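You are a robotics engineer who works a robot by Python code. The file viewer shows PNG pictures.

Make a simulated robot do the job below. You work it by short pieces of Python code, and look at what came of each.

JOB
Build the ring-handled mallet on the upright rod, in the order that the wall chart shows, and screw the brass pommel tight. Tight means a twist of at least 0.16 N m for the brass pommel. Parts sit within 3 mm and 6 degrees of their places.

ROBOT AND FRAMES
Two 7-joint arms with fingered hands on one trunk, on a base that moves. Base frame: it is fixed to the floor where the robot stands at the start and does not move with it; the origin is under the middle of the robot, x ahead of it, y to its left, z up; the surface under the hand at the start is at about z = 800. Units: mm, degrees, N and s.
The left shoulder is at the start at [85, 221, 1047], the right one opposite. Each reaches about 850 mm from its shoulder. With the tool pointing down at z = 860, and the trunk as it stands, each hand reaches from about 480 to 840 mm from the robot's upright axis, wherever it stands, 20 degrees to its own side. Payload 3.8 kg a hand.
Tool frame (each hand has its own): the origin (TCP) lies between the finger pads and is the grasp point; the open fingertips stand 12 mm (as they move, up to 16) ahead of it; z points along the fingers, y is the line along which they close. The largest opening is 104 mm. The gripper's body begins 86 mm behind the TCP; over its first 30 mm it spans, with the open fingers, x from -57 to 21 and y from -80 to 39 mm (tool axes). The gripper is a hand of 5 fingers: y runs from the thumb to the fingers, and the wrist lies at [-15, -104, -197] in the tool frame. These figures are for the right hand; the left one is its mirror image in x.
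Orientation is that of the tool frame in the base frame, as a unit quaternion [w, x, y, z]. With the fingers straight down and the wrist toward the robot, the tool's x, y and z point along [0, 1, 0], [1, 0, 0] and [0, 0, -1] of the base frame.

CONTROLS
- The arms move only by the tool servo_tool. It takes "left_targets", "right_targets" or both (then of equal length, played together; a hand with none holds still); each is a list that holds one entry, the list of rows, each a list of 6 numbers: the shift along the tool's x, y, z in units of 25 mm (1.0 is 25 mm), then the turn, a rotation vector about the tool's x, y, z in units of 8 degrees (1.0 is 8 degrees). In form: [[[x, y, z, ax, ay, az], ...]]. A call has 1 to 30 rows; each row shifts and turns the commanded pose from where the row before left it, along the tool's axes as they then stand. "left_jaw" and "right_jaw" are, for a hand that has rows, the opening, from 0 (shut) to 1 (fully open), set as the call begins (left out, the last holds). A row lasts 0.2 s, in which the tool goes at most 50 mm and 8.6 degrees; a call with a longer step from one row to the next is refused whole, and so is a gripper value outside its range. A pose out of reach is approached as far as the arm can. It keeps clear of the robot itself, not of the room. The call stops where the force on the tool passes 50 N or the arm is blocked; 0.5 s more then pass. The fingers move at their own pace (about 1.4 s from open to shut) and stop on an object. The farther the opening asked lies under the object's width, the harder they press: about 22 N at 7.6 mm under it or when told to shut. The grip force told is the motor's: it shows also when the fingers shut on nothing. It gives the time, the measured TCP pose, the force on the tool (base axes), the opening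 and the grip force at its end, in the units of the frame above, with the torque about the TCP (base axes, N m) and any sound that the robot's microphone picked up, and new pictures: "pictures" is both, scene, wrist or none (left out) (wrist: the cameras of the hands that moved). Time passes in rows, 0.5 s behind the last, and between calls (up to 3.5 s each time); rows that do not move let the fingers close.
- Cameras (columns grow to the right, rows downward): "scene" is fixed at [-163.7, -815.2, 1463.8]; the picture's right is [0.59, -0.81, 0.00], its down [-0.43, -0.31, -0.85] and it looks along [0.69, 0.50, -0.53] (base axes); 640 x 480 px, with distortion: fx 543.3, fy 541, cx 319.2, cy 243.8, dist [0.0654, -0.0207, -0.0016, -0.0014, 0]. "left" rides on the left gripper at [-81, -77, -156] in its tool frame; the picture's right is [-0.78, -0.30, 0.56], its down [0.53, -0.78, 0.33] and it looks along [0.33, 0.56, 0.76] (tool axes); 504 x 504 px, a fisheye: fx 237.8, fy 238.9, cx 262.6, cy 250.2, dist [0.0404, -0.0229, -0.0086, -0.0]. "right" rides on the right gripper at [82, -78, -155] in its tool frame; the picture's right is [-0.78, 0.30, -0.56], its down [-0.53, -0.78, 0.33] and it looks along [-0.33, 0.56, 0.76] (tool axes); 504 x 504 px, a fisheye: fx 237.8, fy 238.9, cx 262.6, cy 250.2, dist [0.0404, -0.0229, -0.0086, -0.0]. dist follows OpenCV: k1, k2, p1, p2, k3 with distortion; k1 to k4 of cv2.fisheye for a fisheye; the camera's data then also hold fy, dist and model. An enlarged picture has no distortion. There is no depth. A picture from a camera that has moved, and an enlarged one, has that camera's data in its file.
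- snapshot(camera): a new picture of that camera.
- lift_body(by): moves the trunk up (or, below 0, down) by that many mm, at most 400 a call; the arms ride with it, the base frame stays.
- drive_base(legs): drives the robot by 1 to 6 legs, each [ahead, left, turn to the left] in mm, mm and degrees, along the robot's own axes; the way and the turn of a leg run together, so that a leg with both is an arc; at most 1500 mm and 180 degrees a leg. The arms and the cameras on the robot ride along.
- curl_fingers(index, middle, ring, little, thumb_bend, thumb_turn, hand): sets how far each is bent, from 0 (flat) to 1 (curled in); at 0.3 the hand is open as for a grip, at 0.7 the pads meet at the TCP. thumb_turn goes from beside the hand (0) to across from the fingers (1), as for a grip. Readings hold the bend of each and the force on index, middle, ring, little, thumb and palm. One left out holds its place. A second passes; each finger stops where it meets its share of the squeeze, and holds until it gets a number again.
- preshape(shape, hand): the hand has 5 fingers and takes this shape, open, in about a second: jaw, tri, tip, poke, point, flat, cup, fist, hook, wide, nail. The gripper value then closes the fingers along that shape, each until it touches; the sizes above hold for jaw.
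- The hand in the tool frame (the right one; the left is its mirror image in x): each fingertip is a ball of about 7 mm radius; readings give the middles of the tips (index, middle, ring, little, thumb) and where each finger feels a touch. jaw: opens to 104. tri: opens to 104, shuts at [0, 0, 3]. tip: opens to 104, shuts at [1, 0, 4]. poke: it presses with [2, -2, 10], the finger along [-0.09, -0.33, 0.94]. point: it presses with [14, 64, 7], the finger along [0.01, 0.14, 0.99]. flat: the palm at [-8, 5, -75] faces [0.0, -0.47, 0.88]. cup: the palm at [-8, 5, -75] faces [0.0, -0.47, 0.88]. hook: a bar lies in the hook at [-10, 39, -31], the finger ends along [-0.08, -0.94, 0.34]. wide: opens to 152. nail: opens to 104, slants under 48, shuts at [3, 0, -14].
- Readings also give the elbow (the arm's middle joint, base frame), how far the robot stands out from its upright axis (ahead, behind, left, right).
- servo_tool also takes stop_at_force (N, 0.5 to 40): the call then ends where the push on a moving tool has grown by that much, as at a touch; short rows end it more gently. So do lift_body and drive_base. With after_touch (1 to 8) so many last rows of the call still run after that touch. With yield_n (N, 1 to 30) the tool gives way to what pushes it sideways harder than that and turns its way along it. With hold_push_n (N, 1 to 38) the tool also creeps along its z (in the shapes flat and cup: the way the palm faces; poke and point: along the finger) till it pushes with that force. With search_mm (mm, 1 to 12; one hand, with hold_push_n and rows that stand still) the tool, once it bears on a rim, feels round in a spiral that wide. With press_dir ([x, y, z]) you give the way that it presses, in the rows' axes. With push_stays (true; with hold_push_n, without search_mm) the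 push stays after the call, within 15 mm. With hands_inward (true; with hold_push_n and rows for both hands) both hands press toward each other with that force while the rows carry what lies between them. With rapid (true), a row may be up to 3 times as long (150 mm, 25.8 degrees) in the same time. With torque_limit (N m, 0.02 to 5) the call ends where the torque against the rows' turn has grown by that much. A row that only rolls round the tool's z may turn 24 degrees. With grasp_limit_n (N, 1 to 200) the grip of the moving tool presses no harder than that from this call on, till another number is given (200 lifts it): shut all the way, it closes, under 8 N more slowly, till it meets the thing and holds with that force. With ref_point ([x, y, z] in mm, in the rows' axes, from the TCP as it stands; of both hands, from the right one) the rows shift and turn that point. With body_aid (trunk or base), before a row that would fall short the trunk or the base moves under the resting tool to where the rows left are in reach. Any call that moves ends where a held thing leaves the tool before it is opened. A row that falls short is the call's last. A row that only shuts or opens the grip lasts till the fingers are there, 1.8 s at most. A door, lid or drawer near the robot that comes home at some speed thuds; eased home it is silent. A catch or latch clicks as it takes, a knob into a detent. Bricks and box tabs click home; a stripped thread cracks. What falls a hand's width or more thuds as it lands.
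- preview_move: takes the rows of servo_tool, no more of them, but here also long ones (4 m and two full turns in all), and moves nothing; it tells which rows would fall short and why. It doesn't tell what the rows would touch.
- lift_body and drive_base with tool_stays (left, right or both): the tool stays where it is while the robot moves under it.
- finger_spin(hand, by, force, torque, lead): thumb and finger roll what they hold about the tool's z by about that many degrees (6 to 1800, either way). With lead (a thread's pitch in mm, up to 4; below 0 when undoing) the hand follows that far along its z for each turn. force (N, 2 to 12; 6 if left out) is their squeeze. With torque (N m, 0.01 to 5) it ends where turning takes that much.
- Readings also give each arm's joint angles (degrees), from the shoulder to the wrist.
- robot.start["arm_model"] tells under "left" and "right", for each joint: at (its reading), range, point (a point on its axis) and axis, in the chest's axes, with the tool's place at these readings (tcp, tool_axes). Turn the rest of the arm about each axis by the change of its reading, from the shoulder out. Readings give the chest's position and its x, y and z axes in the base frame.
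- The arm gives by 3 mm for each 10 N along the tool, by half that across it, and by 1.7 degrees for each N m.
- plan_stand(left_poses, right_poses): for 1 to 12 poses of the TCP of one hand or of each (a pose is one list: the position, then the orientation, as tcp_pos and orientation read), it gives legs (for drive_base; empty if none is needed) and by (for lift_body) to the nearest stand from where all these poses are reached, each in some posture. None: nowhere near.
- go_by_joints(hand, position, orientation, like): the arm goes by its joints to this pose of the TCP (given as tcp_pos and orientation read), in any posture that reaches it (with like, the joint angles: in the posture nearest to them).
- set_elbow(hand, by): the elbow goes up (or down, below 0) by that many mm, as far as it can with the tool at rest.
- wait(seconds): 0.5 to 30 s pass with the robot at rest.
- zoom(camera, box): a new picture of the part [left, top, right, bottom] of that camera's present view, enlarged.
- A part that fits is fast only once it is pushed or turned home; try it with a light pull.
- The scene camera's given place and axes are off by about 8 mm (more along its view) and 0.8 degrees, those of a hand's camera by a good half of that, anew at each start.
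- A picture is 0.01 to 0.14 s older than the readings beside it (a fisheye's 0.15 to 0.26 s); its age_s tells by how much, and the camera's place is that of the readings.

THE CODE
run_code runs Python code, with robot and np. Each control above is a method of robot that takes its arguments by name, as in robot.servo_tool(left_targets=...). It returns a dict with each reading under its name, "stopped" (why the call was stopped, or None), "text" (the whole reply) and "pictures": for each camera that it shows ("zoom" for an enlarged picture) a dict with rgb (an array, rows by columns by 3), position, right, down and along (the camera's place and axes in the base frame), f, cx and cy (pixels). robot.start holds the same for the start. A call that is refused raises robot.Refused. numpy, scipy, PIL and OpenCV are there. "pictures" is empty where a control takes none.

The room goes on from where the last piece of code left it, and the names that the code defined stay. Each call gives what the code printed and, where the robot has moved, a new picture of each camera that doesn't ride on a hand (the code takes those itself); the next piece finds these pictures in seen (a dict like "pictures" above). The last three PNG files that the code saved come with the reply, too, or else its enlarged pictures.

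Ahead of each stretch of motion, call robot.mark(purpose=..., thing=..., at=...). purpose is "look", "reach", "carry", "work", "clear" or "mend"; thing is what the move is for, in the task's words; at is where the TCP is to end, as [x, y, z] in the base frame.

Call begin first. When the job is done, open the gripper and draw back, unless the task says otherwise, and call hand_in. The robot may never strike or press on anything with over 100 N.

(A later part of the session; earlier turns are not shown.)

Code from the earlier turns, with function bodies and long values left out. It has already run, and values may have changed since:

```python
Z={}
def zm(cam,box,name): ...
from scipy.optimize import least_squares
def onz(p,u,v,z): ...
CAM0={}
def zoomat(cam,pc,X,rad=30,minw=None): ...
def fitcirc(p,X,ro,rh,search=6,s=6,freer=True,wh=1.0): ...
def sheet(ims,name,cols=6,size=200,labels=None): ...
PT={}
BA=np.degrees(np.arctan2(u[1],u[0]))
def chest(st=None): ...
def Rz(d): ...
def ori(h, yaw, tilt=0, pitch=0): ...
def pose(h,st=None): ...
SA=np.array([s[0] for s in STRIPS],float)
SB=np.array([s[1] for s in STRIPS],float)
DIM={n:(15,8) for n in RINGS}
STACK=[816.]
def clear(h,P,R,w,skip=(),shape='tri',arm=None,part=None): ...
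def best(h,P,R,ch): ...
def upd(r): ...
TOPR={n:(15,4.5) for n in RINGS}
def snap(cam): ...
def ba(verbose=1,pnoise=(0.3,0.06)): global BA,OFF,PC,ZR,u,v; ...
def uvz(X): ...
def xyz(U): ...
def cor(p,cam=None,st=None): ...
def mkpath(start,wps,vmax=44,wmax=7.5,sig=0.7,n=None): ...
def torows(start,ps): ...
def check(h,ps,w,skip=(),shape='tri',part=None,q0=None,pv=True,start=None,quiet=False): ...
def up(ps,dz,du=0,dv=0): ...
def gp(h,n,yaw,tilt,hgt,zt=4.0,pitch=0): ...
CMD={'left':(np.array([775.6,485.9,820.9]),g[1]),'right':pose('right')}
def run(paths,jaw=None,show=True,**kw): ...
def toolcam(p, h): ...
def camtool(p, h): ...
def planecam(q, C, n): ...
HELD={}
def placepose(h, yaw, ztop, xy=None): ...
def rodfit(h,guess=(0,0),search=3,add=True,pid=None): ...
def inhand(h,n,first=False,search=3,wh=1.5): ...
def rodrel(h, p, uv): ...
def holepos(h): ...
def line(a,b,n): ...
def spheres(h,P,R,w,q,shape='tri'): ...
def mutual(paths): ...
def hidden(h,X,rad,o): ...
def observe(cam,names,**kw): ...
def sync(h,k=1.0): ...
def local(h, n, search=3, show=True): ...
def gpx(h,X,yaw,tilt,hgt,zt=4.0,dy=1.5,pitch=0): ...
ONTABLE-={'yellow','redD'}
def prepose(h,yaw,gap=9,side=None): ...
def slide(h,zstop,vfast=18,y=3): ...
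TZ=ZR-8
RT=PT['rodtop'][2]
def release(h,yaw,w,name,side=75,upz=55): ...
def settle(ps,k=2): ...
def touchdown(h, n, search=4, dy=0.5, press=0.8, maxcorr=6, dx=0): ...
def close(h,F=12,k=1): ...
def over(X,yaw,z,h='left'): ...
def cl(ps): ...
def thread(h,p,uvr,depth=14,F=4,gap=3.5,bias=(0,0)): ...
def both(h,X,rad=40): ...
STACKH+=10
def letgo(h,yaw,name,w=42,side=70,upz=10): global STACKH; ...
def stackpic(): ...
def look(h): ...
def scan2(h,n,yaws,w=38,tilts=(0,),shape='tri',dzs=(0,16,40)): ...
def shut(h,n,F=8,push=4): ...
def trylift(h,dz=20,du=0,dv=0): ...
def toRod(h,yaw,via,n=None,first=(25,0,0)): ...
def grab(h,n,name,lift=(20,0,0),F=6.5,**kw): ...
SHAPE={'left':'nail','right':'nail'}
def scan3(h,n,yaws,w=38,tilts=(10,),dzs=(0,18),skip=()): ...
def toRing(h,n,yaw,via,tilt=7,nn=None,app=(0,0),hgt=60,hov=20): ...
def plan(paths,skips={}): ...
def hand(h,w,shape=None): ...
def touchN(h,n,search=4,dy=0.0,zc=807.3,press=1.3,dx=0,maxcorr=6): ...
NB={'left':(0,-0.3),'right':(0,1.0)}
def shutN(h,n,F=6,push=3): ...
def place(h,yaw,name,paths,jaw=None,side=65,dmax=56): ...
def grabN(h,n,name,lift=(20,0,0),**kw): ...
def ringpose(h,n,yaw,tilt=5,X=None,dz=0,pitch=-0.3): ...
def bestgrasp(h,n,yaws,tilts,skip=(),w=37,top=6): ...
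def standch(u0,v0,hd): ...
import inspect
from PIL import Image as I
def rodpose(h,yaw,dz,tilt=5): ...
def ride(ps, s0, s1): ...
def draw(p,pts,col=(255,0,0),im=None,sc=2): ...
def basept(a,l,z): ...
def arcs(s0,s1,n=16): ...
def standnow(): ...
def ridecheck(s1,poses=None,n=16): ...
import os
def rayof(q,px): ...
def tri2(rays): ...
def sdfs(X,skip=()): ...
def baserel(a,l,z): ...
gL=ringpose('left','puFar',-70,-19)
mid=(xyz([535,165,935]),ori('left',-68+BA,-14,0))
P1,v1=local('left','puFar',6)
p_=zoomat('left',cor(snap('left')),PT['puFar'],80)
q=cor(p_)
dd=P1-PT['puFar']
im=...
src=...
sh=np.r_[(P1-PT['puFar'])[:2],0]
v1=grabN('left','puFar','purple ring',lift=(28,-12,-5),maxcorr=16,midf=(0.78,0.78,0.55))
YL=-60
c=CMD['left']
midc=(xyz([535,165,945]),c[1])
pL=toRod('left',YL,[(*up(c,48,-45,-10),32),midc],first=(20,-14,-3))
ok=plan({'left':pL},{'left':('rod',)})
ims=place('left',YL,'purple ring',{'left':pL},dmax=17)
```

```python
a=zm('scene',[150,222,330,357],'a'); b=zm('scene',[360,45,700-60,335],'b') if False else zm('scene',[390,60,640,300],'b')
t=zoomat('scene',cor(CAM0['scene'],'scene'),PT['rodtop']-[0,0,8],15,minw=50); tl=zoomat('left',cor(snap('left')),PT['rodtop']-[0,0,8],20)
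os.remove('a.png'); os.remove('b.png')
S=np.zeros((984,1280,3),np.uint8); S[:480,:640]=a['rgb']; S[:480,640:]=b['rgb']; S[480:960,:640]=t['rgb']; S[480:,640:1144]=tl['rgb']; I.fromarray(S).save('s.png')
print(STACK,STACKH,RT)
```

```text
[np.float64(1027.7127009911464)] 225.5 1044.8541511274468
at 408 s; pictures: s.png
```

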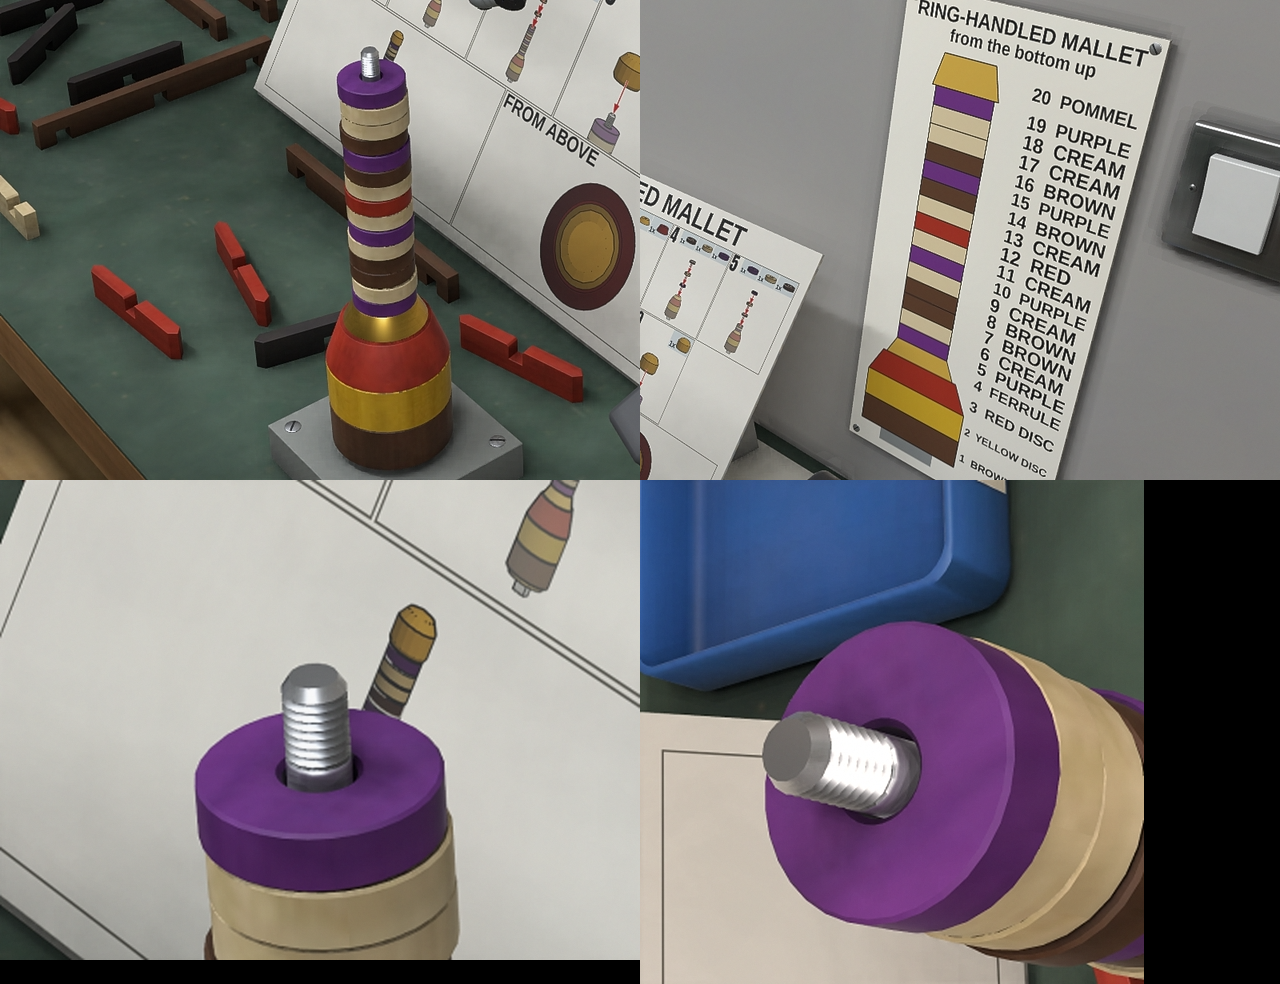

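```python
qs,ql=cor(t),cor(tl)
Xt,e=tri2([rayof(qs,(314.5,676.5-480)),rayof(ql,(787-640,754-480))]); print('tip',Xt,e)
Pr1,r1,r2,v1=fitcirc(ql,np.r_[Xt[:2],Xt[2]-14],15,4.5,search=3,wh=0.0); print(Pr1,r1,r2)
for zz in (12,13,14,15,16):
    A_=fitcirc(ql,np.r_[Xt[:2],Xt[2]-zz],15,4.5,search=4,wh=0.0); B_=fitcirc(qs,np.r_[Xt[:2],Xt[2]-zz],15,4.5,search=4,wh=0.0); print(zz,A_[0]-Xt,round(A_[1],2),B_[0]-Xt,round(B_[1],2))
ims=[zoomat('scene',cor(CAM0['scene'],'scene'),np.r_[Xt[:2],z_],40,minw=100)['rgb'][:,140:500] for z_ in (1000,935,865)]
I.fromarray(np.concatenate(ims,1)).resize((1620,720)).save('s.png')
```

```text
tip [ 362.7  -320.08 1043.6 ] [1.5, 1.5]
[ 364.7  -321.88 1029.6 ] 15.116234153733567 4.629270348307785
12 [  0.65  -0.79 -12.  ] 14.87 [ -4.25  -2.39 -12.  ] 14.94
13 [  1.33  -1.3  -13.  ] 15.01 [ -3.05  -1.27 -13.  ] 14.97
14 [  1.99  -1.8  -14.  ] 15.12 [ -1.84  -0.15 -14.  ] 15.02
15 [  2.67  -2.31 -15.  ] 15.25 [ -0.65   0.97 -15.  ] 15.05
16 [ -1.38   0.79 -16.  ] 14.42 [  0.53   2.08 -16.  ] 15.08
at 408 s; pictures: s.png
```

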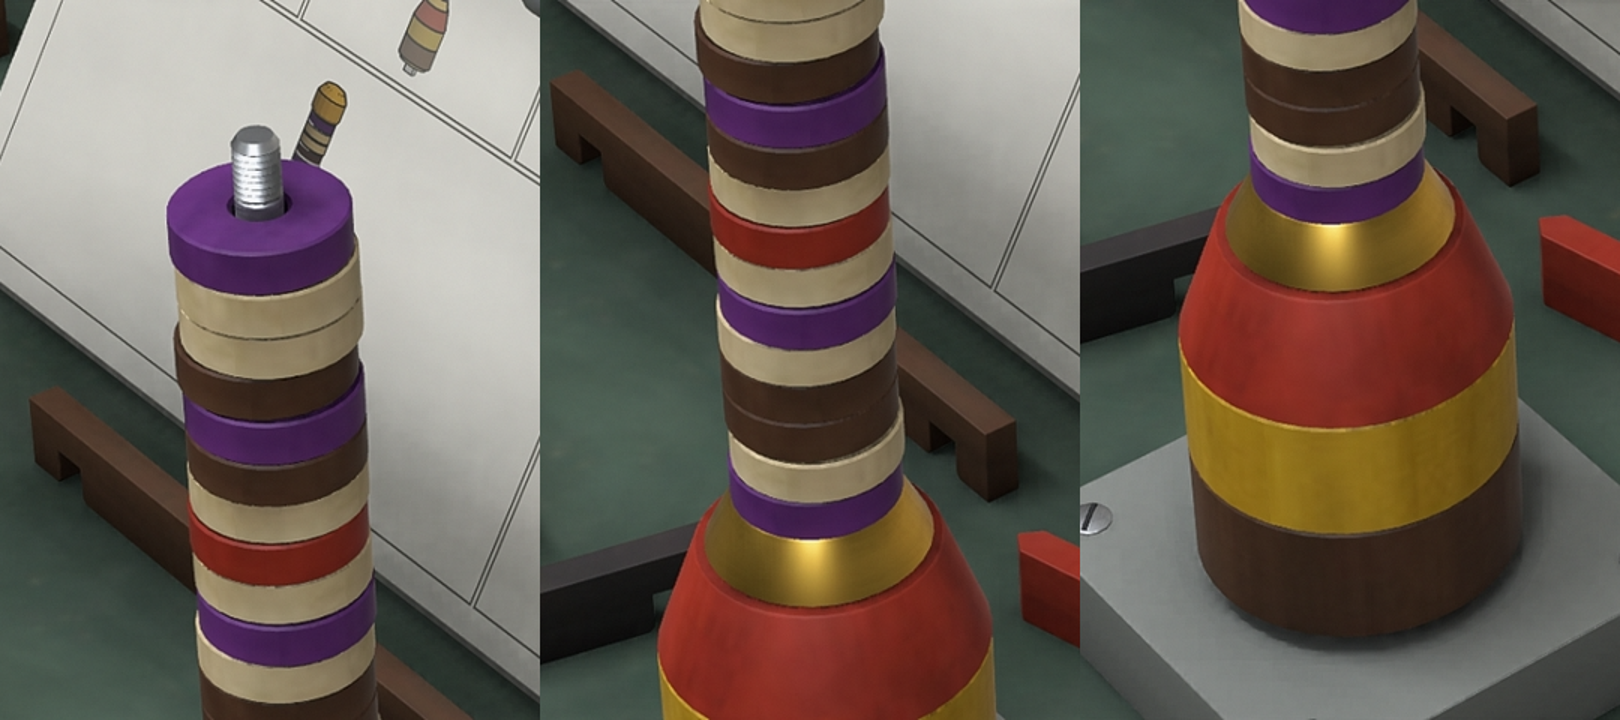

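```python
STACK[0]=RT-13.0
SHAPE['left']='tip'
sync('left',0.8); c=CMD['left']
YP,TP=55,7
gL=gp('left','pom',YP,TP,7)
def cl(ps,w=46,skip=('table','pom')):
    Hs=hand('left',w,'tip'); X=ps[0]+Hs[:,:3]@ps[1].T; D=sdfs(X,skip); m={k:(d-Hs[:,3]).min() for k,d in D.items()}
    return ' '.join('%s:%.0f'%(k[:5],m[k]) for k in sorted(m,key=m.get)[:3])
for off in [(0,0,0),(10,0,0),(20,0,0),(20,-4,0),(26,-8,-3),(40,-15,-5),(60,-35,-15),(75,-60,-30)]: print(off,cl(up(gL,*off)))
print('open here',cl(c,104))
m1=(xyz([505,90,985]),ori('left',-12+BA,-6,0)); m2=(xyz([560,340,925]),ori('left',35+BA,4,0))
pL=settle(mkpath(c,[(up(c,0,3,50)[0],c[1]),m1,m2,(*up(gL,48,-28,-12),30)]))
print(plan({'left':pL},{'left':('pom',)}))
print([cl(ps).split()[0] for ps in pL])
```

```text
(0, 0, 0) strip:9 latti:11 board:13
(10, 0, 0) latti:7 board:10 strip:13
(20, 0, 0) latti:4 board:10 strip:17
(20, -4, 0) latti:7 strip:13 board:14
(26, -8, -3) latti:9 strip:14 board:18
(40, -15, -5) latti:12 strip:25 board:27
(60, -35, -15) latti:34 strip:44 board:50
(75, -60, -30) strip:59 blue:60 latti:61
open here stack:47 rod:49 easel:137
left 24 rows; clear [(27, 'lattice', 21), (27, 'lattice', 22), (27, 'lattice', 23)] ik err 0.1 q [96.0, 69.0, -75.0, 71.0, 56.0, -70.0, 63.0] elbow [ 303.35  321.33 1029.58]
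True
['stack:43', 'stack:50', 'stack:73', 'stack:103', 'easel:125', 'easel:118', 'easel:111', 'easel:104', 'easel:96', 'easel:84', 'easel:80', 'easel:98', 'strip:118', 'strip:109', 'strip:99', 'strip:89', 'latti:76', 'latti:62', 'latti:50', 'latti:37', 'latti:29', 'latti:26', 'latti:26', 'latti:26']
at 408 s; pictures: scene
```

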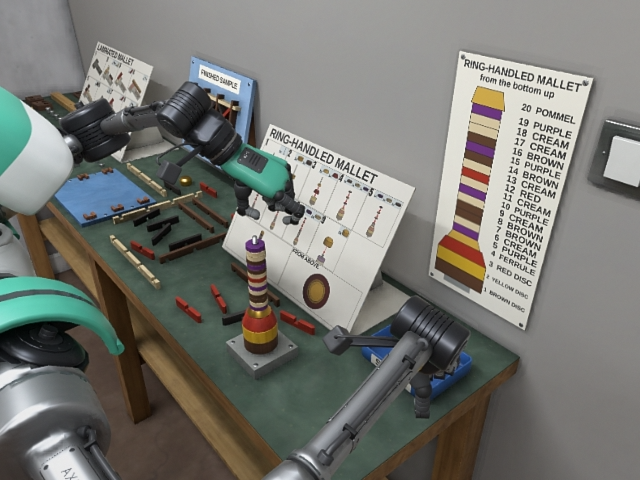

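```python
robot.mark(purpose='reach',thing='brass pommel',at=gL[0].tolist())
r=upd(robot.preshape(shape='tip',hand='left')); print(r['stopped'],r['left_fingertips'],r['left_gripper_width'])
r=run({'left':pL},jaw={'left':46},grasp_limit_n=12)
pcc=cor(snap('left')); pz=zoomat('left',pcc,PT['pom']-[0,0,10],26); Z['pomL']=pz
sheet([pz['rgb'],zoomat('left',pcc,PT['pom'],90)['rgb'],snap('left')['rgb'],zoomat('scene',cor(CAM0['scene'],'scene'),PT['pom']+[0,0,50],110)['rgb'][:,80:560]],'s.png',cols=2,size=620)
print(r['left_fingertips'],r['left_bend'])
```

```text
None [[0.0, 54.1, 3.8], [8.7, -4.0, -47.6], [25.1, -6.6, -56.0], [35.8, -7.3, -61.7], [-1.6, -58.1, 1.8]] 97.9
t 414.1 stopped: None
  left tcp [732.7, 301.7, 862.6] F [-0.1, -0.3, -0.1] T [-0.04, 0.01, 0.01] w 46.1 grip 0.1 ff [0.0, 0.1, 0.0, 0.1, 0.1, 0.0] 
    q [96.2, 68.9, -74.5, 70.2, 56.1, -69.6, 62.2] elbow [304.3, 322.0, 1029.1] tips [[0.0, 29.5, 3.8], [8.7, -4.0, -47.6], [0.1, -32.0, 3.2]]
   ["left joints allow a turn about the tool's z of: [80.0, -60.0]"]
   err left [1.71 1.29 1.42] [0.08, -0.23, -0.03]
[[0.0, 29.5, 3.8], [8.7, -4.0, -47.6], [25.1, -7.1, -55.7], [35.8, -7.3, -61.7], [0.1, -32.0, 3.2]] [0.52, 0.93, 0.95, 0.96, 0.53, 1.0]
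at 414 s; pictures: scene, s.png
```

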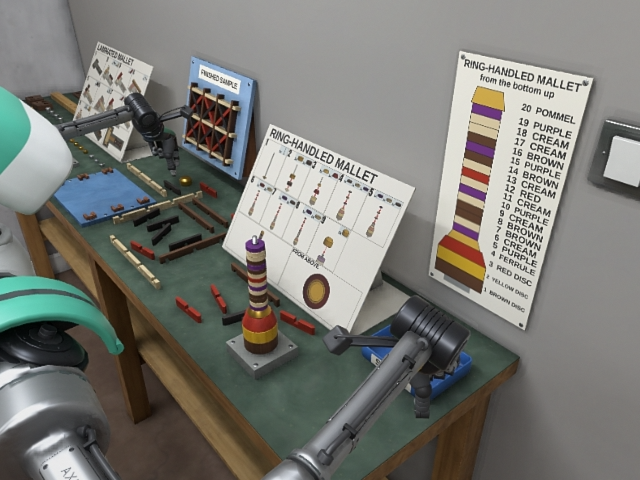

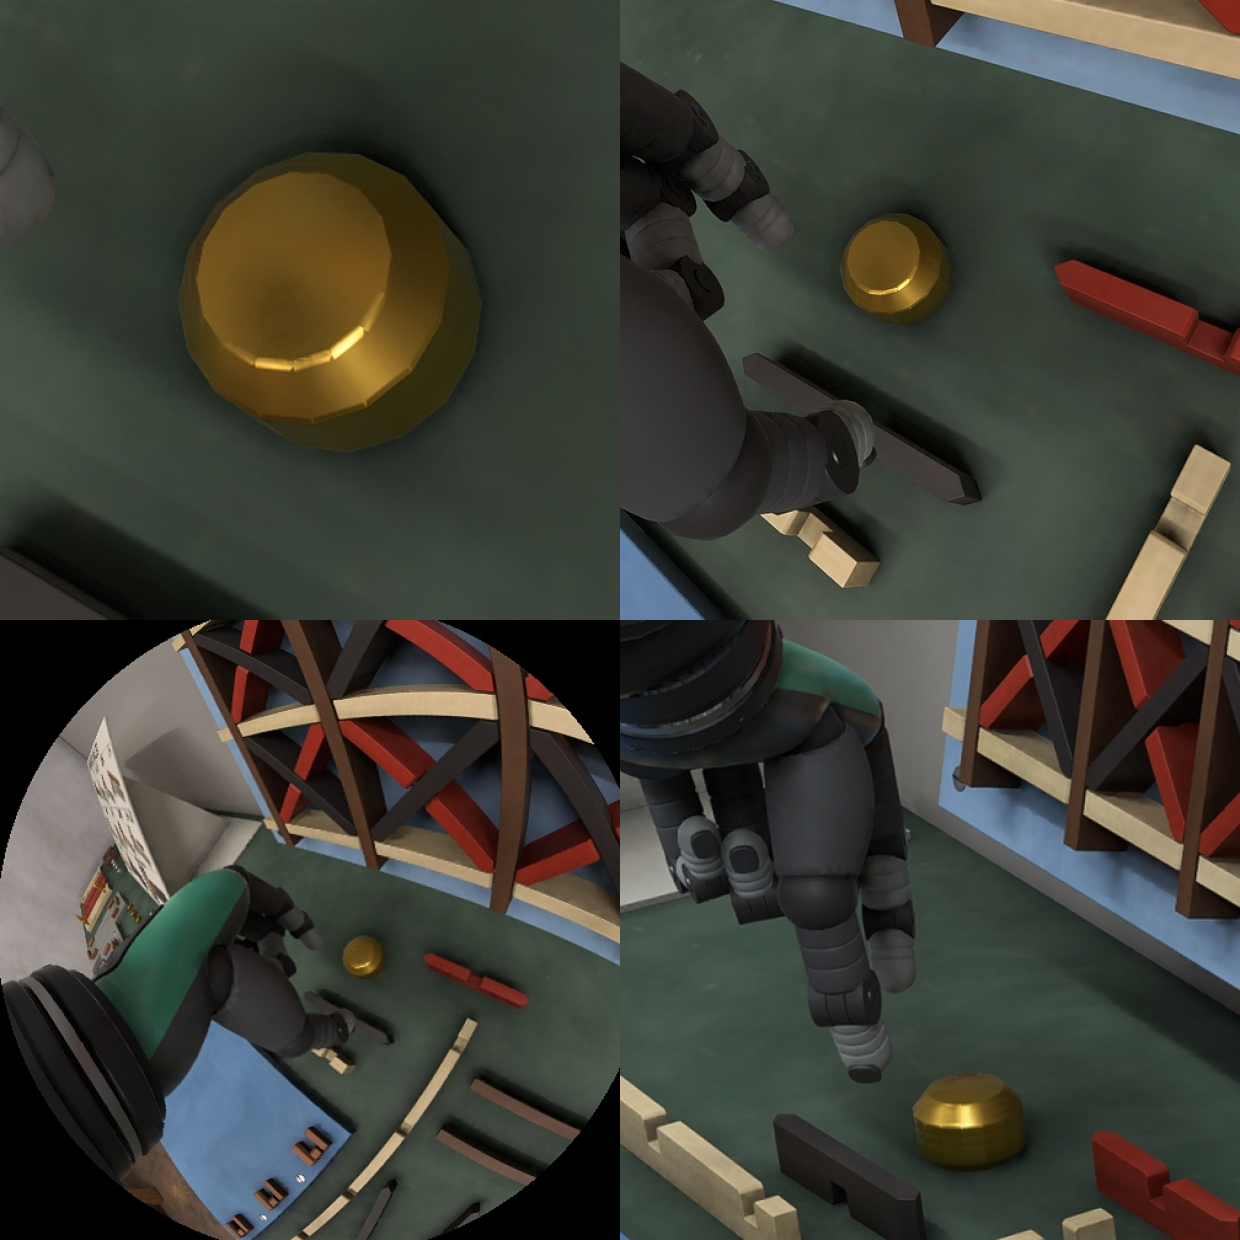

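```python
ps_=zoomat('scene',cor(CAM0['scene'],'scene'),PT['pom']-[0,0,10],20,minw=40); Z['pomS']=ps_
la=zm('left',[215,150,335,270],'a'); la['cam']='left'; lb=zoomat('scene',cor(CAM0['scene'],'scene'),xyz([697,500,900]),50,minw=60); os.remove('a.png')
S=np.zeros((1008,1150,3),np.uint8); S[:504,:504]=pz['rgb']; S[:480,510:]=ps_['rgb']; S[504:,:504]=la['rgb']; S[504:984,510:]=lb['rgb']; I.fromarray(S).resize((1725,1512),I.BICUBIC).save('s.png')
```

```text
at 414 s; pictures: s.png
```

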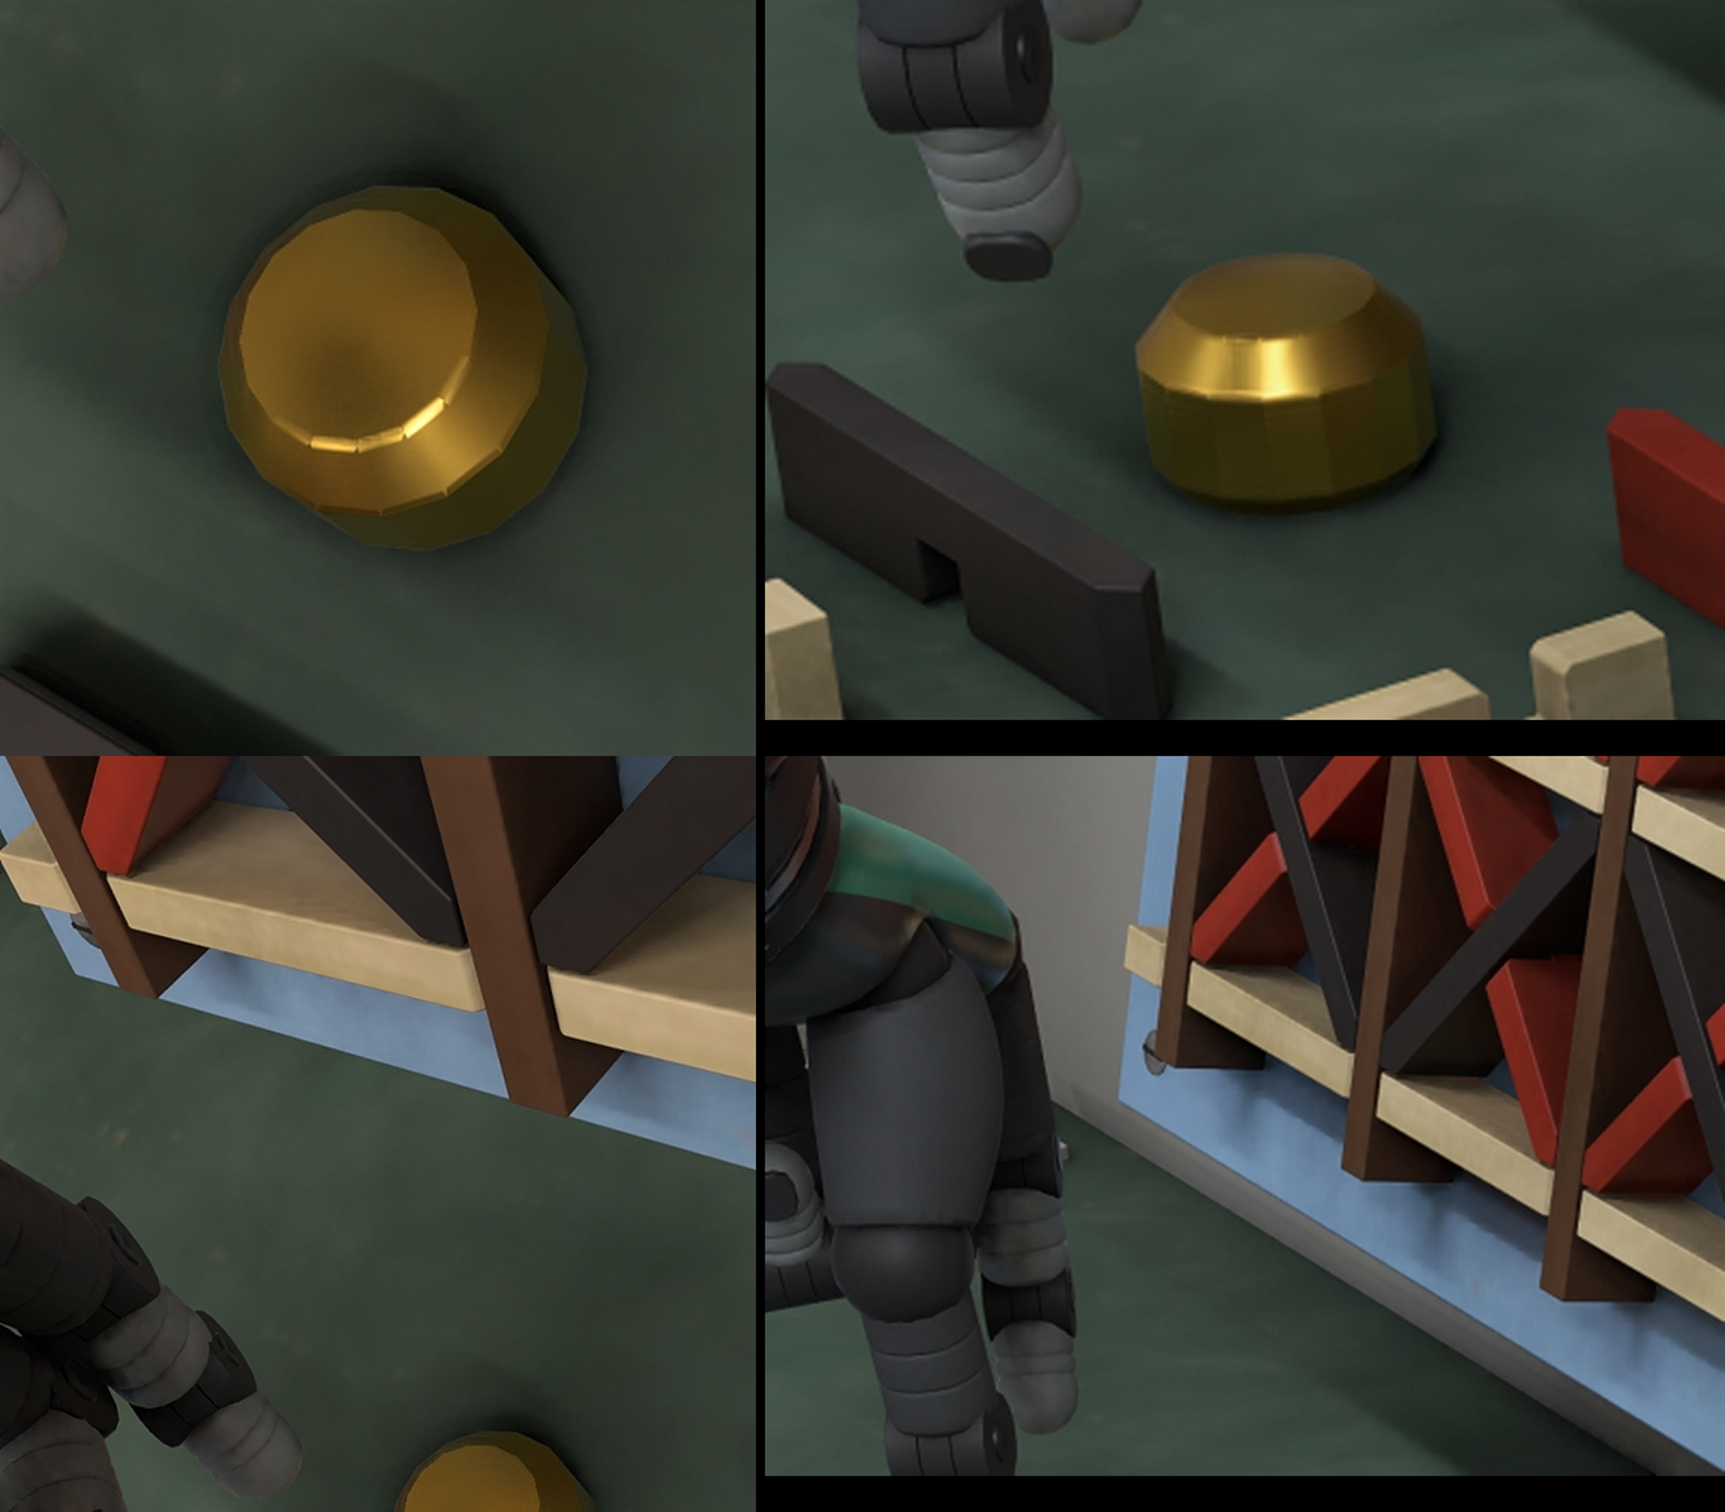

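```python
f_=lambda L,ox=0,oy=0:(np.array(L,float)-[ox,oy])/1.5-0.17
Lt=f_([(240,338),(247,290),(277,245),(322,217),(365,209),(410,215),(447,237),(470,272),(476,317),(467,358),(442,400),(404,430),(357,443),(311,437),(275,416),(250,383)])
Ls=f_([(548,323),(540,387),(502,450),(447,494),(382,514),(319,510),(220,373),(230,425)]); Lb=f_([(587,371),(579,428),(543,490),(489,533),(427,550),(366,544),(571,305)])
St=f_([(1178,298),(1200,271),(1250,256),(1300,253),(1355,262),(1376,286),(1360,313),(1320,333),(1270,340),(1215,335),(1185,318)],765)
Ss=f_([(1137,352),(1152,377),(1210,396),(1267,398),(1325,391),(1378,374),(1414,349),(1423,325)],765); Sb=f_([(1149,455),(1166,477),(1215,497),(1275,500),(1335,493),(1390,477),(1425,455),(1437,430)],765)
qL,qS=cor(pz),cor(ps_)
def res(x):
    cL,cS,rt,rs,rb,ht,hs=x[0:2],x[2:4],*x[4:9]; out=[]
    for q,c_,sets,w in ((qL,cL,(Lt,Ls,Lb),1),(qS,cS,(St,Ss,Sb),0.5)):
        for pts,r_,h_ in zip(sets,(rt,rs,rb),(ht,hs,2.0)):
            out+=[w*(np.linalg.norm(onz(q,*p_,TZ+h_)[:2]-c_)-r_) for p_ in pts]
    return np.array(out)
s=least_squares(res,[*PT['pom'][:2],*PT['pom'][:2],12,17,17,22,14]); print(s.x,np.abs(s.fun).max(),s.x[:2]-PT['pom'][:2])
POM=dict(rt=s.x[4],rs=s.x[5],ht=s.x[7],hs=s.x[8]); dS=np.r_[s.x[:2]-s.x[2:4],0]
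PT['pom']=np.r_[s.x[:2],TZ+s.x[7]]; print(uvz(PT['pom']))
qa,qb=cor(la),cor(lb); qb['position']=qb['position']+dS
for nm,pa,pb in [('brown2 R',(568,1117),(1364,1180)),('brown2 L',(512,1101),(1342,1166)),('brown1 R',(157,998),(1176,1066)),('cream end',(1,848),(1131,926)),('board corner',(76,973),(1119,1101))]:
    X,e=tri2([rayof(qa,f_(pa,0,756)),rayof(qb,f_(pb,765,756))]); print(nm,uvz(X),e)
```

```text
[763.47 301.72 764.26 304.62  11.97  16.97  17.06  20.81  15.15] 0.49553906463390884 [ 2.07 -3.01]
[662.41 481.13 823.03]
brown2 R [694.97 451.64 903.69] [0.0, 0.0]
brown2 L [694.87 458.89 904.03] [0.0, 0.0]
brown1 R [695.83 519.18 903.9 ] [0.0, 0.0]
cream end [702.81 543.6  921.08] [0.3, 0.3]
board corner [709.54 572.34 877.87] [0.0, 0.0]
at 414 s; pictures: none, as the robot has not moved
```

```python
LATT=([(694,902),(730,890),(780,1055),(743,1066)],298,550)
DIM['pom']=(17,21); TOPR['pom']=(12,0)
P,R=camtool(pz,'left'); want=np.array([0,-1.0,3.5])
d=np.r_[PT['pom'][:2],0]-(P+R@want); z=(P[2]+pose('left')[0][2])/2; d[2]=810.3-(z+(R@want)[2])
c=CMD['left']; e=(c[0]+d,c[1]); print(d,uvz(e[0]))
pL=settle(mkpath(c,[(*up(e,25,-6,-3),10),(*up(e,12,-1,-0.5),6),(*e,4.8)],sig=0.5))
print([cl(ps).split()[0] for ps in pL]); print(plan({'left':pL},{'left':('pom',)}))
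r=run({'left':pL},stop_at_force=4)
pcc=cor(snap('left')); pz2=zoomat('left',pcc,PT['pom']-[0,0,10],34); q=cor(pz2)
def circ(C,r_,N=(0,0,1.),n=48):
    N=np.array(N,float); a_=np.cross(N,[1,0,0.]); a_/=np.linalg.norm(a_); b_=np.cross(N,a_); t=np.linspace(0,2*np.pi,n+1); return C+r_*(np.outer(np.cos(t),a_)+np.outer(np.sin(t),b_))
im=draw(q,circ(PT['pom'],12),(0,255,255)); im=draw(q,circ(PT['pom']-[0,0,5.7],17),(0,255,255),im)
sheet([im,snap('left')['rgb'],zoomat('scene',cor(CAM0['scene'],'scene'),PT['pom'],40)['rgb'][:,80:560],zoomat('scene',cor(CAM0['scene'],'scene'),PT['pom']+[0,0,60],100)['rgb'][:,80:560]],'s.png',cols=2,size=620)
```

```text
[ 30.53   1.73 -48.99] [660.41 481.05 812.19]
['latti:22', 'latti:17', 'latti:13', 'latti:9', 'latti:8', 'latti:8', 'latti:8', 'latti:10', 'strip:10', 'strip:10', 'strip:10', 'strip:10']
left 12 rows; clear [(8, 'lattice', 4), (8, 'lattice', 5), (9, 'lattice', 6)] ik err 0.3 q [93.0, 61.0, -76.0, 57.0, 56.0, -62.0, 60.0] elbow [ 328.91  291.85 1014.72]
True
t 417.4 stopped: None
  left tcp [763.8, 303.1, 814.9] F [0.9, 0.3, 0.8] T [0.0, 0.01, -0.04] w 46.1 grip 0.0 ff [0.0, 0.0, 0.0, 0.0, 0.0, 0.0] 
    q [93.5, 61.1, -77.1, 56.9, 56.4, -61.6, 60.3] elbow [327.8, 292.7, 1020.4] tips [[0.0, 29.5, 3.8], [8.7, -4.0, -47.6], [0.1, -32.0, 3.2]]
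   ["left joints allow a turn about the tool's z of: [60.0, -40.0]"]
   err left [2.28 0.96 2.71] [0.19, -0.28, -0.02]
at 417 s; pictures: scene, s.png
```

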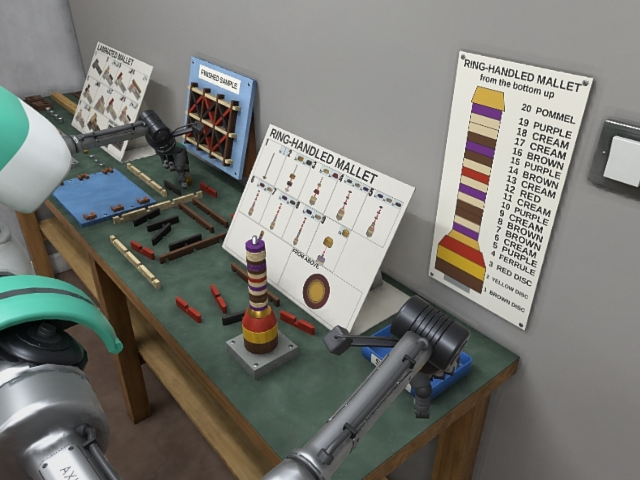

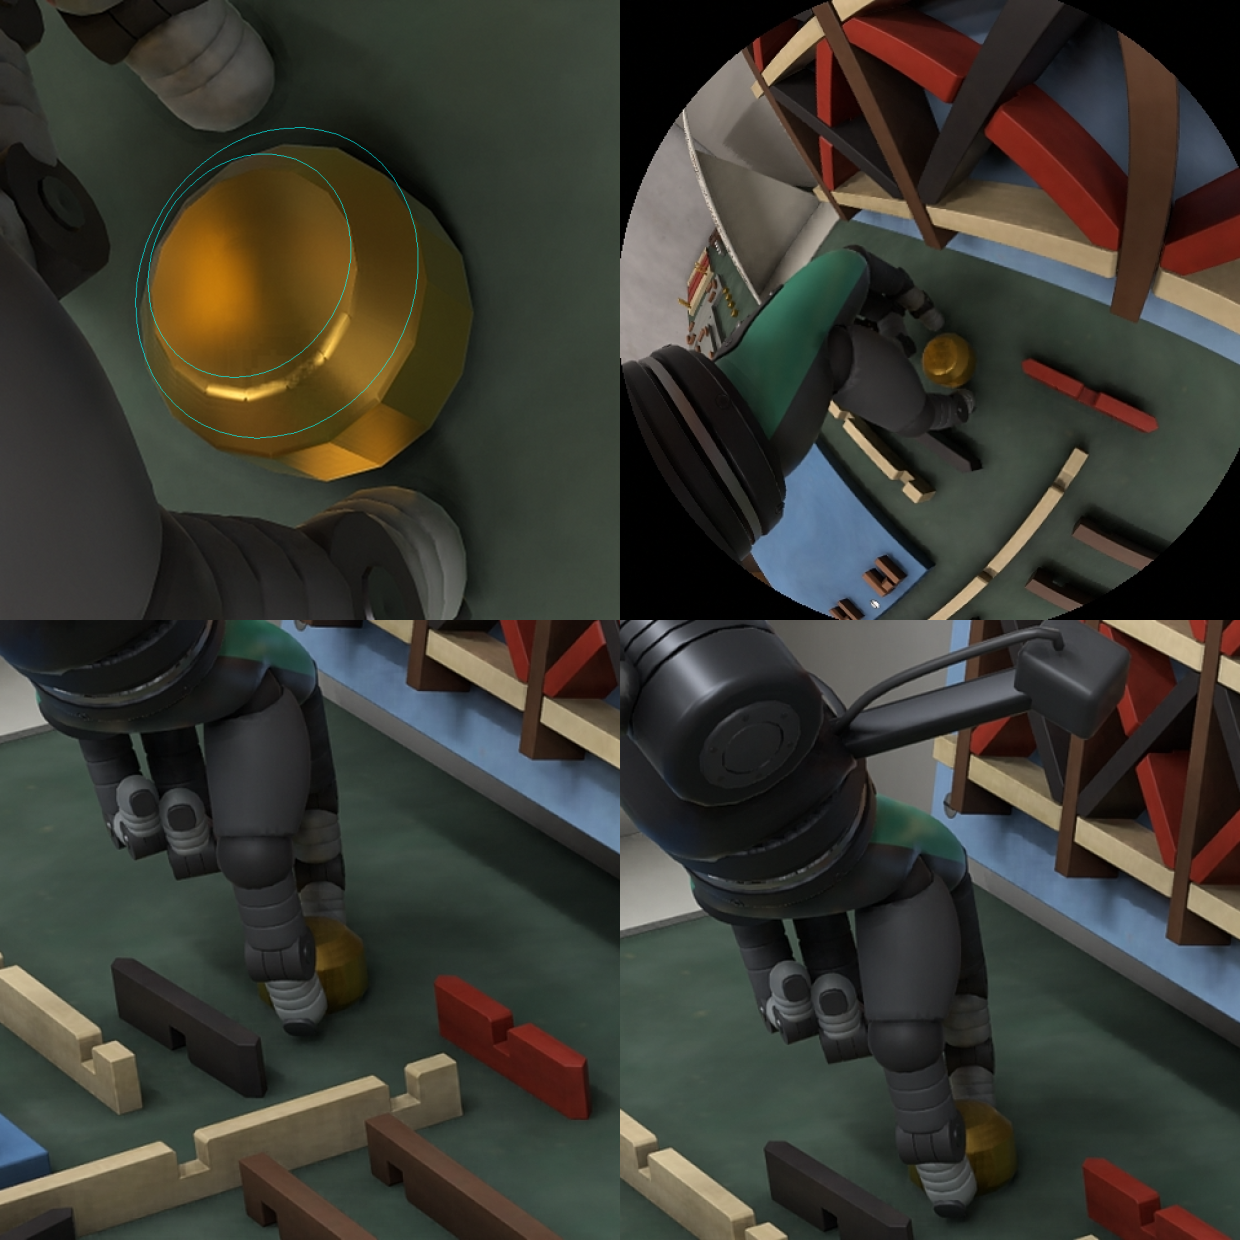

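```python
g_=lambda L,sc:(np.array(L,float)+0.5)/sc-0.5
def pomfit(p,h,top,sho,low,C0,N0,freeN=False,freez=False):
    q=toolcam(p,h)
    def model(x):
        N=N0+np.r_[x[3:5],0]; N=N/np.linalg.norm(N); return C0+np.r_[x[:2],0]+x[2]*N0,N
    def res(x):
        C,N=model(x); out=[]
        for pts,r_,h_ in ((top,POM['rt'],POM['ht']),(sho,17.0,POM['hs']),(low,17.0,2.0)):
            cc=C+N*(h_-POM['ht'])
            for p_ in pts:
                o,d=rayof(q,p_); X=o+d*((cc-o)@N)/(d@N); out.append(np.linalg.norm(X-cc)-r_)
        return np.r_[out,x[2]/(3 if freez else 0.01)*0.2,x[3:5]/(0.2 if freeN else 1e-4)*0.2]
    s=least_squares(res,np.zeros(5)); C,N=model(s.x); print('C',C,'N',np.round(N,3),'dN deg',np.degrees(s.x[3:5]),'rms %.2f'%s.fun.std(),'pinch pt',C+N*(3.5-C[2])/N[2],'height of pinch %.1f'%(POM['ht']+(3.5-C[2])/N[2])); return C,N
P,R=camtool(pz2,'left'); C0=R.T@(PT['pom']-P); N0=R.T@[0,0,1.]
sc=620/504
top=g_([(160,340),(180,372),(207,388),(246,392),(285,380),(318,357),(343,315),(356,268),(353,225),(335,191),(303,170),(265,169),(225,182)],sc)
sho=g_([(426,272),(413,335),(377,402),(329,442),(270,455),(218,450),(175,420),(418,213)],sc); low=g_([(472,312),(462,370),(432,425),(383,466),(327,481),(463,255)],sc)
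print(C0,P,pose('left')[0])
C1,N1=pomfit(pz2,'left',top,sho,low,C0,N0); _=pomfit(pz2,'left',top,sho,low,C0,N0,True,True)
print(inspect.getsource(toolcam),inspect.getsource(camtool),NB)
```

```text
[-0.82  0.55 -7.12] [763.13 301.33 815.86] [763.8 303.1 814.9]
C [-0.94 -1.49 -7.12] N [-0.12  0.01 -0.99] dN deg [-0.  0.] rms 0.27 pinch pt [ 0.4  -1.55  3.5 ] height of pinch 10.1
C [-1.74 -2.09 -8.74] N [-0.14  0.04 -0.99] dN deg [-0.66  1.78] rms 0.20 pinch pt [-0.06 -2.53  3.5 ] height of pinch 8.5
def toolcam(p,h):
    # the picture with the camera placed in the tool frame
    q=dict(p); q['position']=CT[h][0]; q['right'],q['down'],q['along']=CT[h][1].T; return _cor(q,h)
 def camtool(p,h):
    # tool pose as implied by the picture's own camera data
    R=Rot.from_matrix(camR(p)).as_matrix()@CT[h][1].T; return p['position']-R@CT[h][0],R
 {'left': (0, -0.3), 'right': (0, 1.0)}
at 417 s; pictures: none, as the robot has not moved
```

```python
c=CMD['left']
r=run({'left':[c]*4},jaw={'left':0},grasp_limit_n=12)
print(r['left_touch'])
pg=zoomat('left',cor(snap('left')),PT['pom']-[0,0,10],34); ONTABLE.discard('pom')
assert r['left_gripper_force']>7 and 27<r['left_gripper_width']<35
robot.mark(purpose='carry',thing='brass pommel',at=[float(PT['rodtop'][0]),float(PT['rodtop'][1]),float(RT+10)])
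pL=settle(mkpath(c,[(*up(c,10,-1,0),7),(*up(c,28,-10,-3),10),(*up(c,45,-26,-12),16)],sig=0.5),1)
print([cl(ps,32).split()[0] for ps in pL])
r=run({'left':pL}); print(r['left_touch'])
P,R=pose('left'); pg2=zoomat('left',cor(snap('left')),P+R@(C1-10*N1),34)
ims=[]
for p_ in (pg,pg2):
    q=toolcam(p_,'left'); im=draw(q,circ(C1,12,N1),(0,255,255)); im=draw(q,circ(C1-5.66*N1,17,N1),(0,255,255),im); ims.append(im)
sheet(ims+[zoomat('scene',cor(CAM0['scene'],'scene'),P,40)['rgb'][:,80:560]],'s.png',cols=3,size=620)
```

```text
t 420.1 stopped: None
  left tcp [761.7, 302.4, 816.0] F [0.0, -0.5, 0.4] T [0.0, 0.01, -0.01] w 28.8 grip 12.5 ff [11.0, 0.0, 0.0, 0.0, 10.8, 0.1] 
    q [93.6, 61.2, -77.1, 57.3, 56.3, -61.8, 60.4] elbow [329.0, 291.7, 1016.2] tips [[0.5, 20.0, 3.1], [8.3, -1.4, -59.4], [-0.2, -20.9, 3.1]]
   ["left joints allow a turn about the tool's z of: [60.0, -40.0]"]
   err left [0.18 0.26 3.81] [0.04, -0.33, -0.03]
[[0.6, 15.8, 2.5], None, None, None, [0.6, -16.3, 0.7]]
['latti:11', 'latti:10', 'latti:10', 'latti:11', 'latti:14', 'latti:19', 'latti:22', 'latti:22']
t 421.9 stopped: None
  left tcp [735.4, 297.1, 860.2] F [0.4, 0.2, -2.2] T [-0.01, -0.02, 0.01] w 28.8 grip 11.9 ff [11.0, 0.1, 0.0, 0.1, 10.8, 0.0] 
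    q [95.9, 68.1, -74.9, 69.7, 55.8, -69.2, 62.8] elbow [308.1, 317.2, 1032.0] tips [[0.5, 20.0, 3.1], [8.3, -1.4, -59.4], [-0.2, -20.9, 3.1]]
   ["left joints allow a turn about the tool's z of: [80.0, -50.0]"]
   err left [2.04 0.15 3.01] [0.09, -0.49, -0.02]
[[-0.4, 16.4, 1.6], None, None, None, [-0.1, -16.5, 1.0]]
at 422 s; pictures: scene, s.png
```

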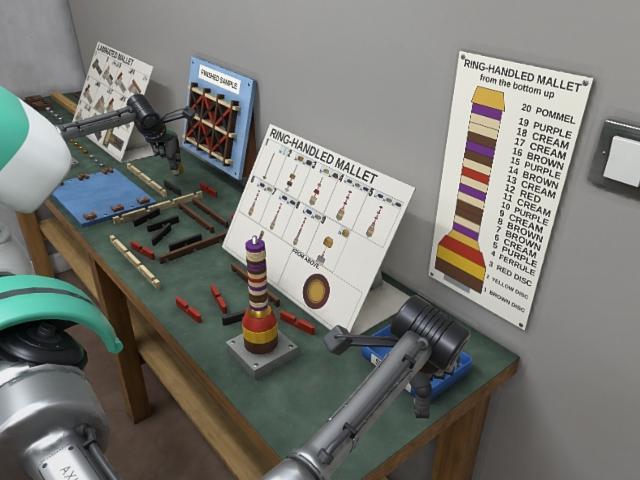

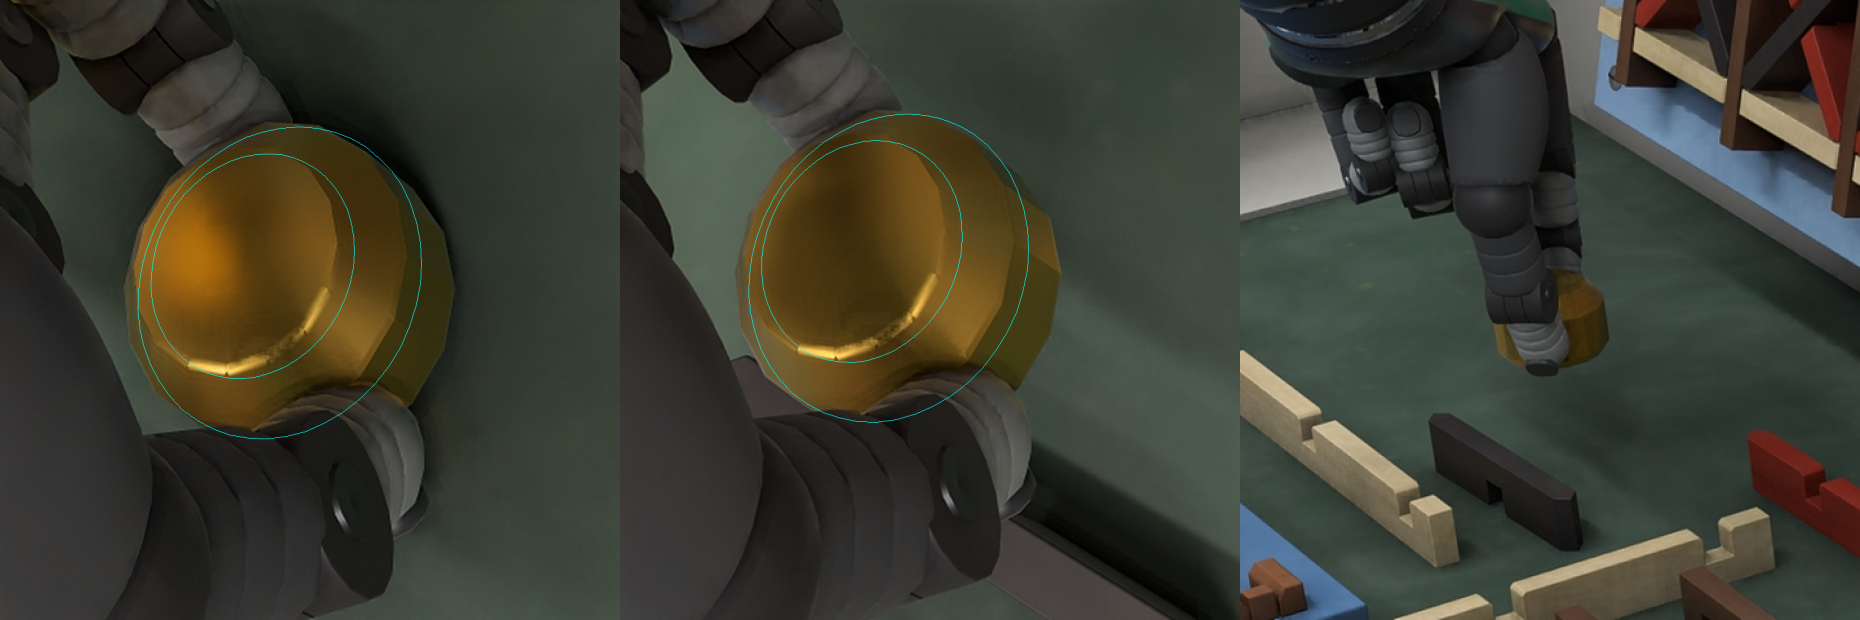

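```python
p_=zoomat('left',cor(snap('left')),P+R@(C1-8*N1),22); Z['pomH']=p_
I.fromarray(np.clip(255*(p_['rgb']/255.)**0.6,0,255).astype(np.uint8)).resize((1008,1008),I.BICUBIC).save('s.png')
HELD['left']=dict(n='pom',C=C1,N=N1,z0=0)
for yw in (30,15,0,-30,-60,-90,-110): 
    q,m=best('left',*placepose('left',yw,RT+19),chest()); print(yw,round(m),np.round(q))
```

```text
30 18 [152.  -2. -95.  90. 101. -97. 119.]
15 22 [147.   4. -91.  96.  94. -93. 108.]
0 27 [141.  10. -87. 100.  89. -88.  95.]
-30 36 [129.  17. -78. 103.  87. -79.  64.]
-60 42 [122.  19. -73.  97.  99. -72.  27.]
-90 37 [119.  14. -72.  84. 117. -77. -11.]
-110 29 [119.   7. -73.  72. 127. -86. -34.]
at 422 s; pictures: s.png
```

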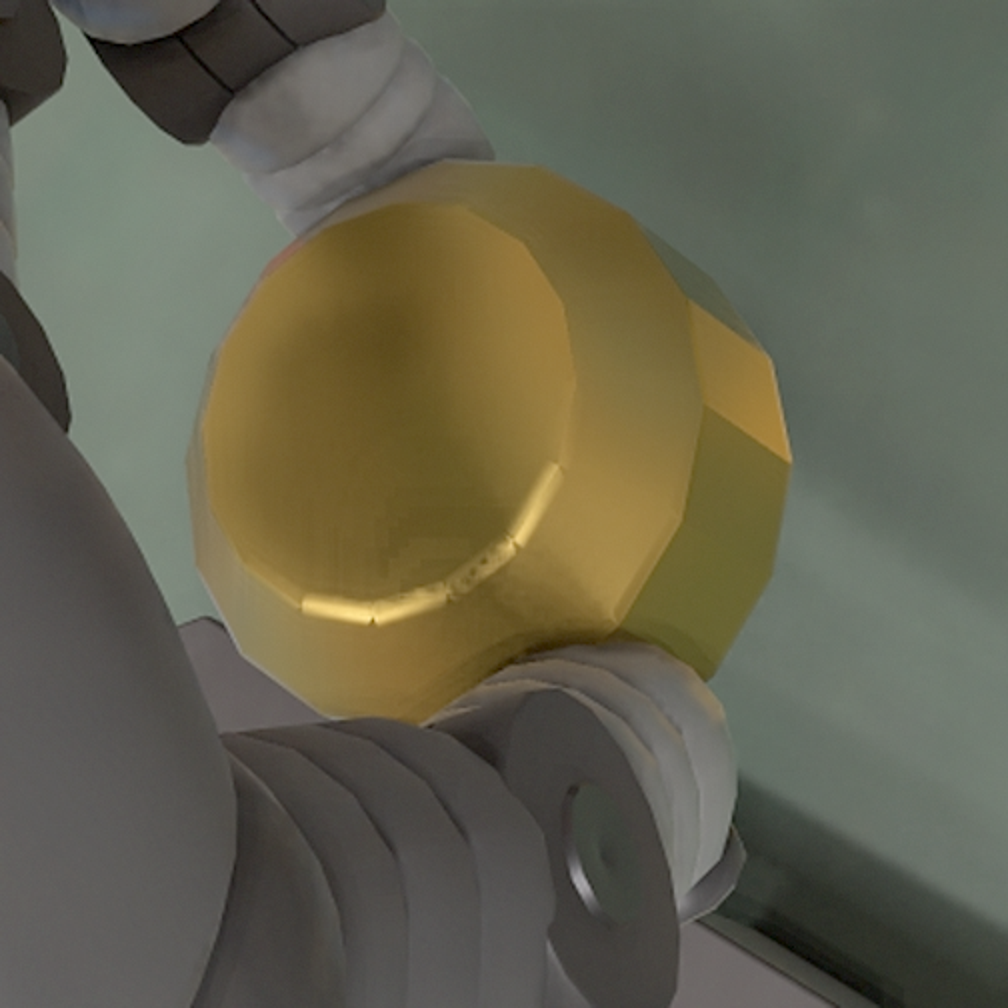

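```python
top=g_([(213,505),(245,572),(302,610),(374,622),(448,599),(516,545),(563,470),(577,381),(565,303),(524,242),(464,207),(398,203)],2)
sho=g_([(186,462),(196,568),(242,655),(325,717),(616,624),(683,519),(706,403),(689,297),(634,217),(544,168),(443,160)],2); low=g_([(791,461),(774,572),(710,680),(771,357)],2)
C2,N2=pomfit(p_,'left',top,sho,low,C1,N1); C3,N3=pomfit(p_,'left',top,sho,low,C1,N1,True,True); C4,N4=pomfit(p_,'left',top,sho,low,C1,N1,False,True)
# vertical edges give the axis's direction
q=toolcam(p_,'left')
ns=[np.cross(rayof(q,a_)[1],rayof(q,b_)[1]) for a_,b_ in [(g_((706,403),2),g_((791,461),2)),(g_((689,297),2),g_((771,357),2)),(g_((616,624),2),g_((710,680),2)),(g_((683,519),2),g_((774,572),2))]]
print([round(float(np.degrees(np.arcsin(n_@N1/np.linalg.norm(n_)))),2) for n_ in ns])
```

```text
C [ 0.47 -0.13 -7.12] N [-0.12  0.01 -0.99] dN deg [-0. -0.] rms 0.17 pinch pt [ 1.8  -0.19  3.5 ] height of pinch 10.1
C [-0.58 -1.16 -9.35] N [-0.12  0.01 -0.99] dN deg [0.2 0.3] rms 0.14 pinch pt [ 0.99 -1.29  3.5 ] height of pinch 7.9
C [-0.56 -1.14 -9.28] N [-0.12  0.01 -0.99] dN deg [0. 0.] rms 0.14 pinch pt [ 1.04 -1.2   3.5 ] height of pinch 7.9
[-0.06, -0.24, 1.61, -0.4]
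at 422 s; pictures: none, as the robot has not moved
```

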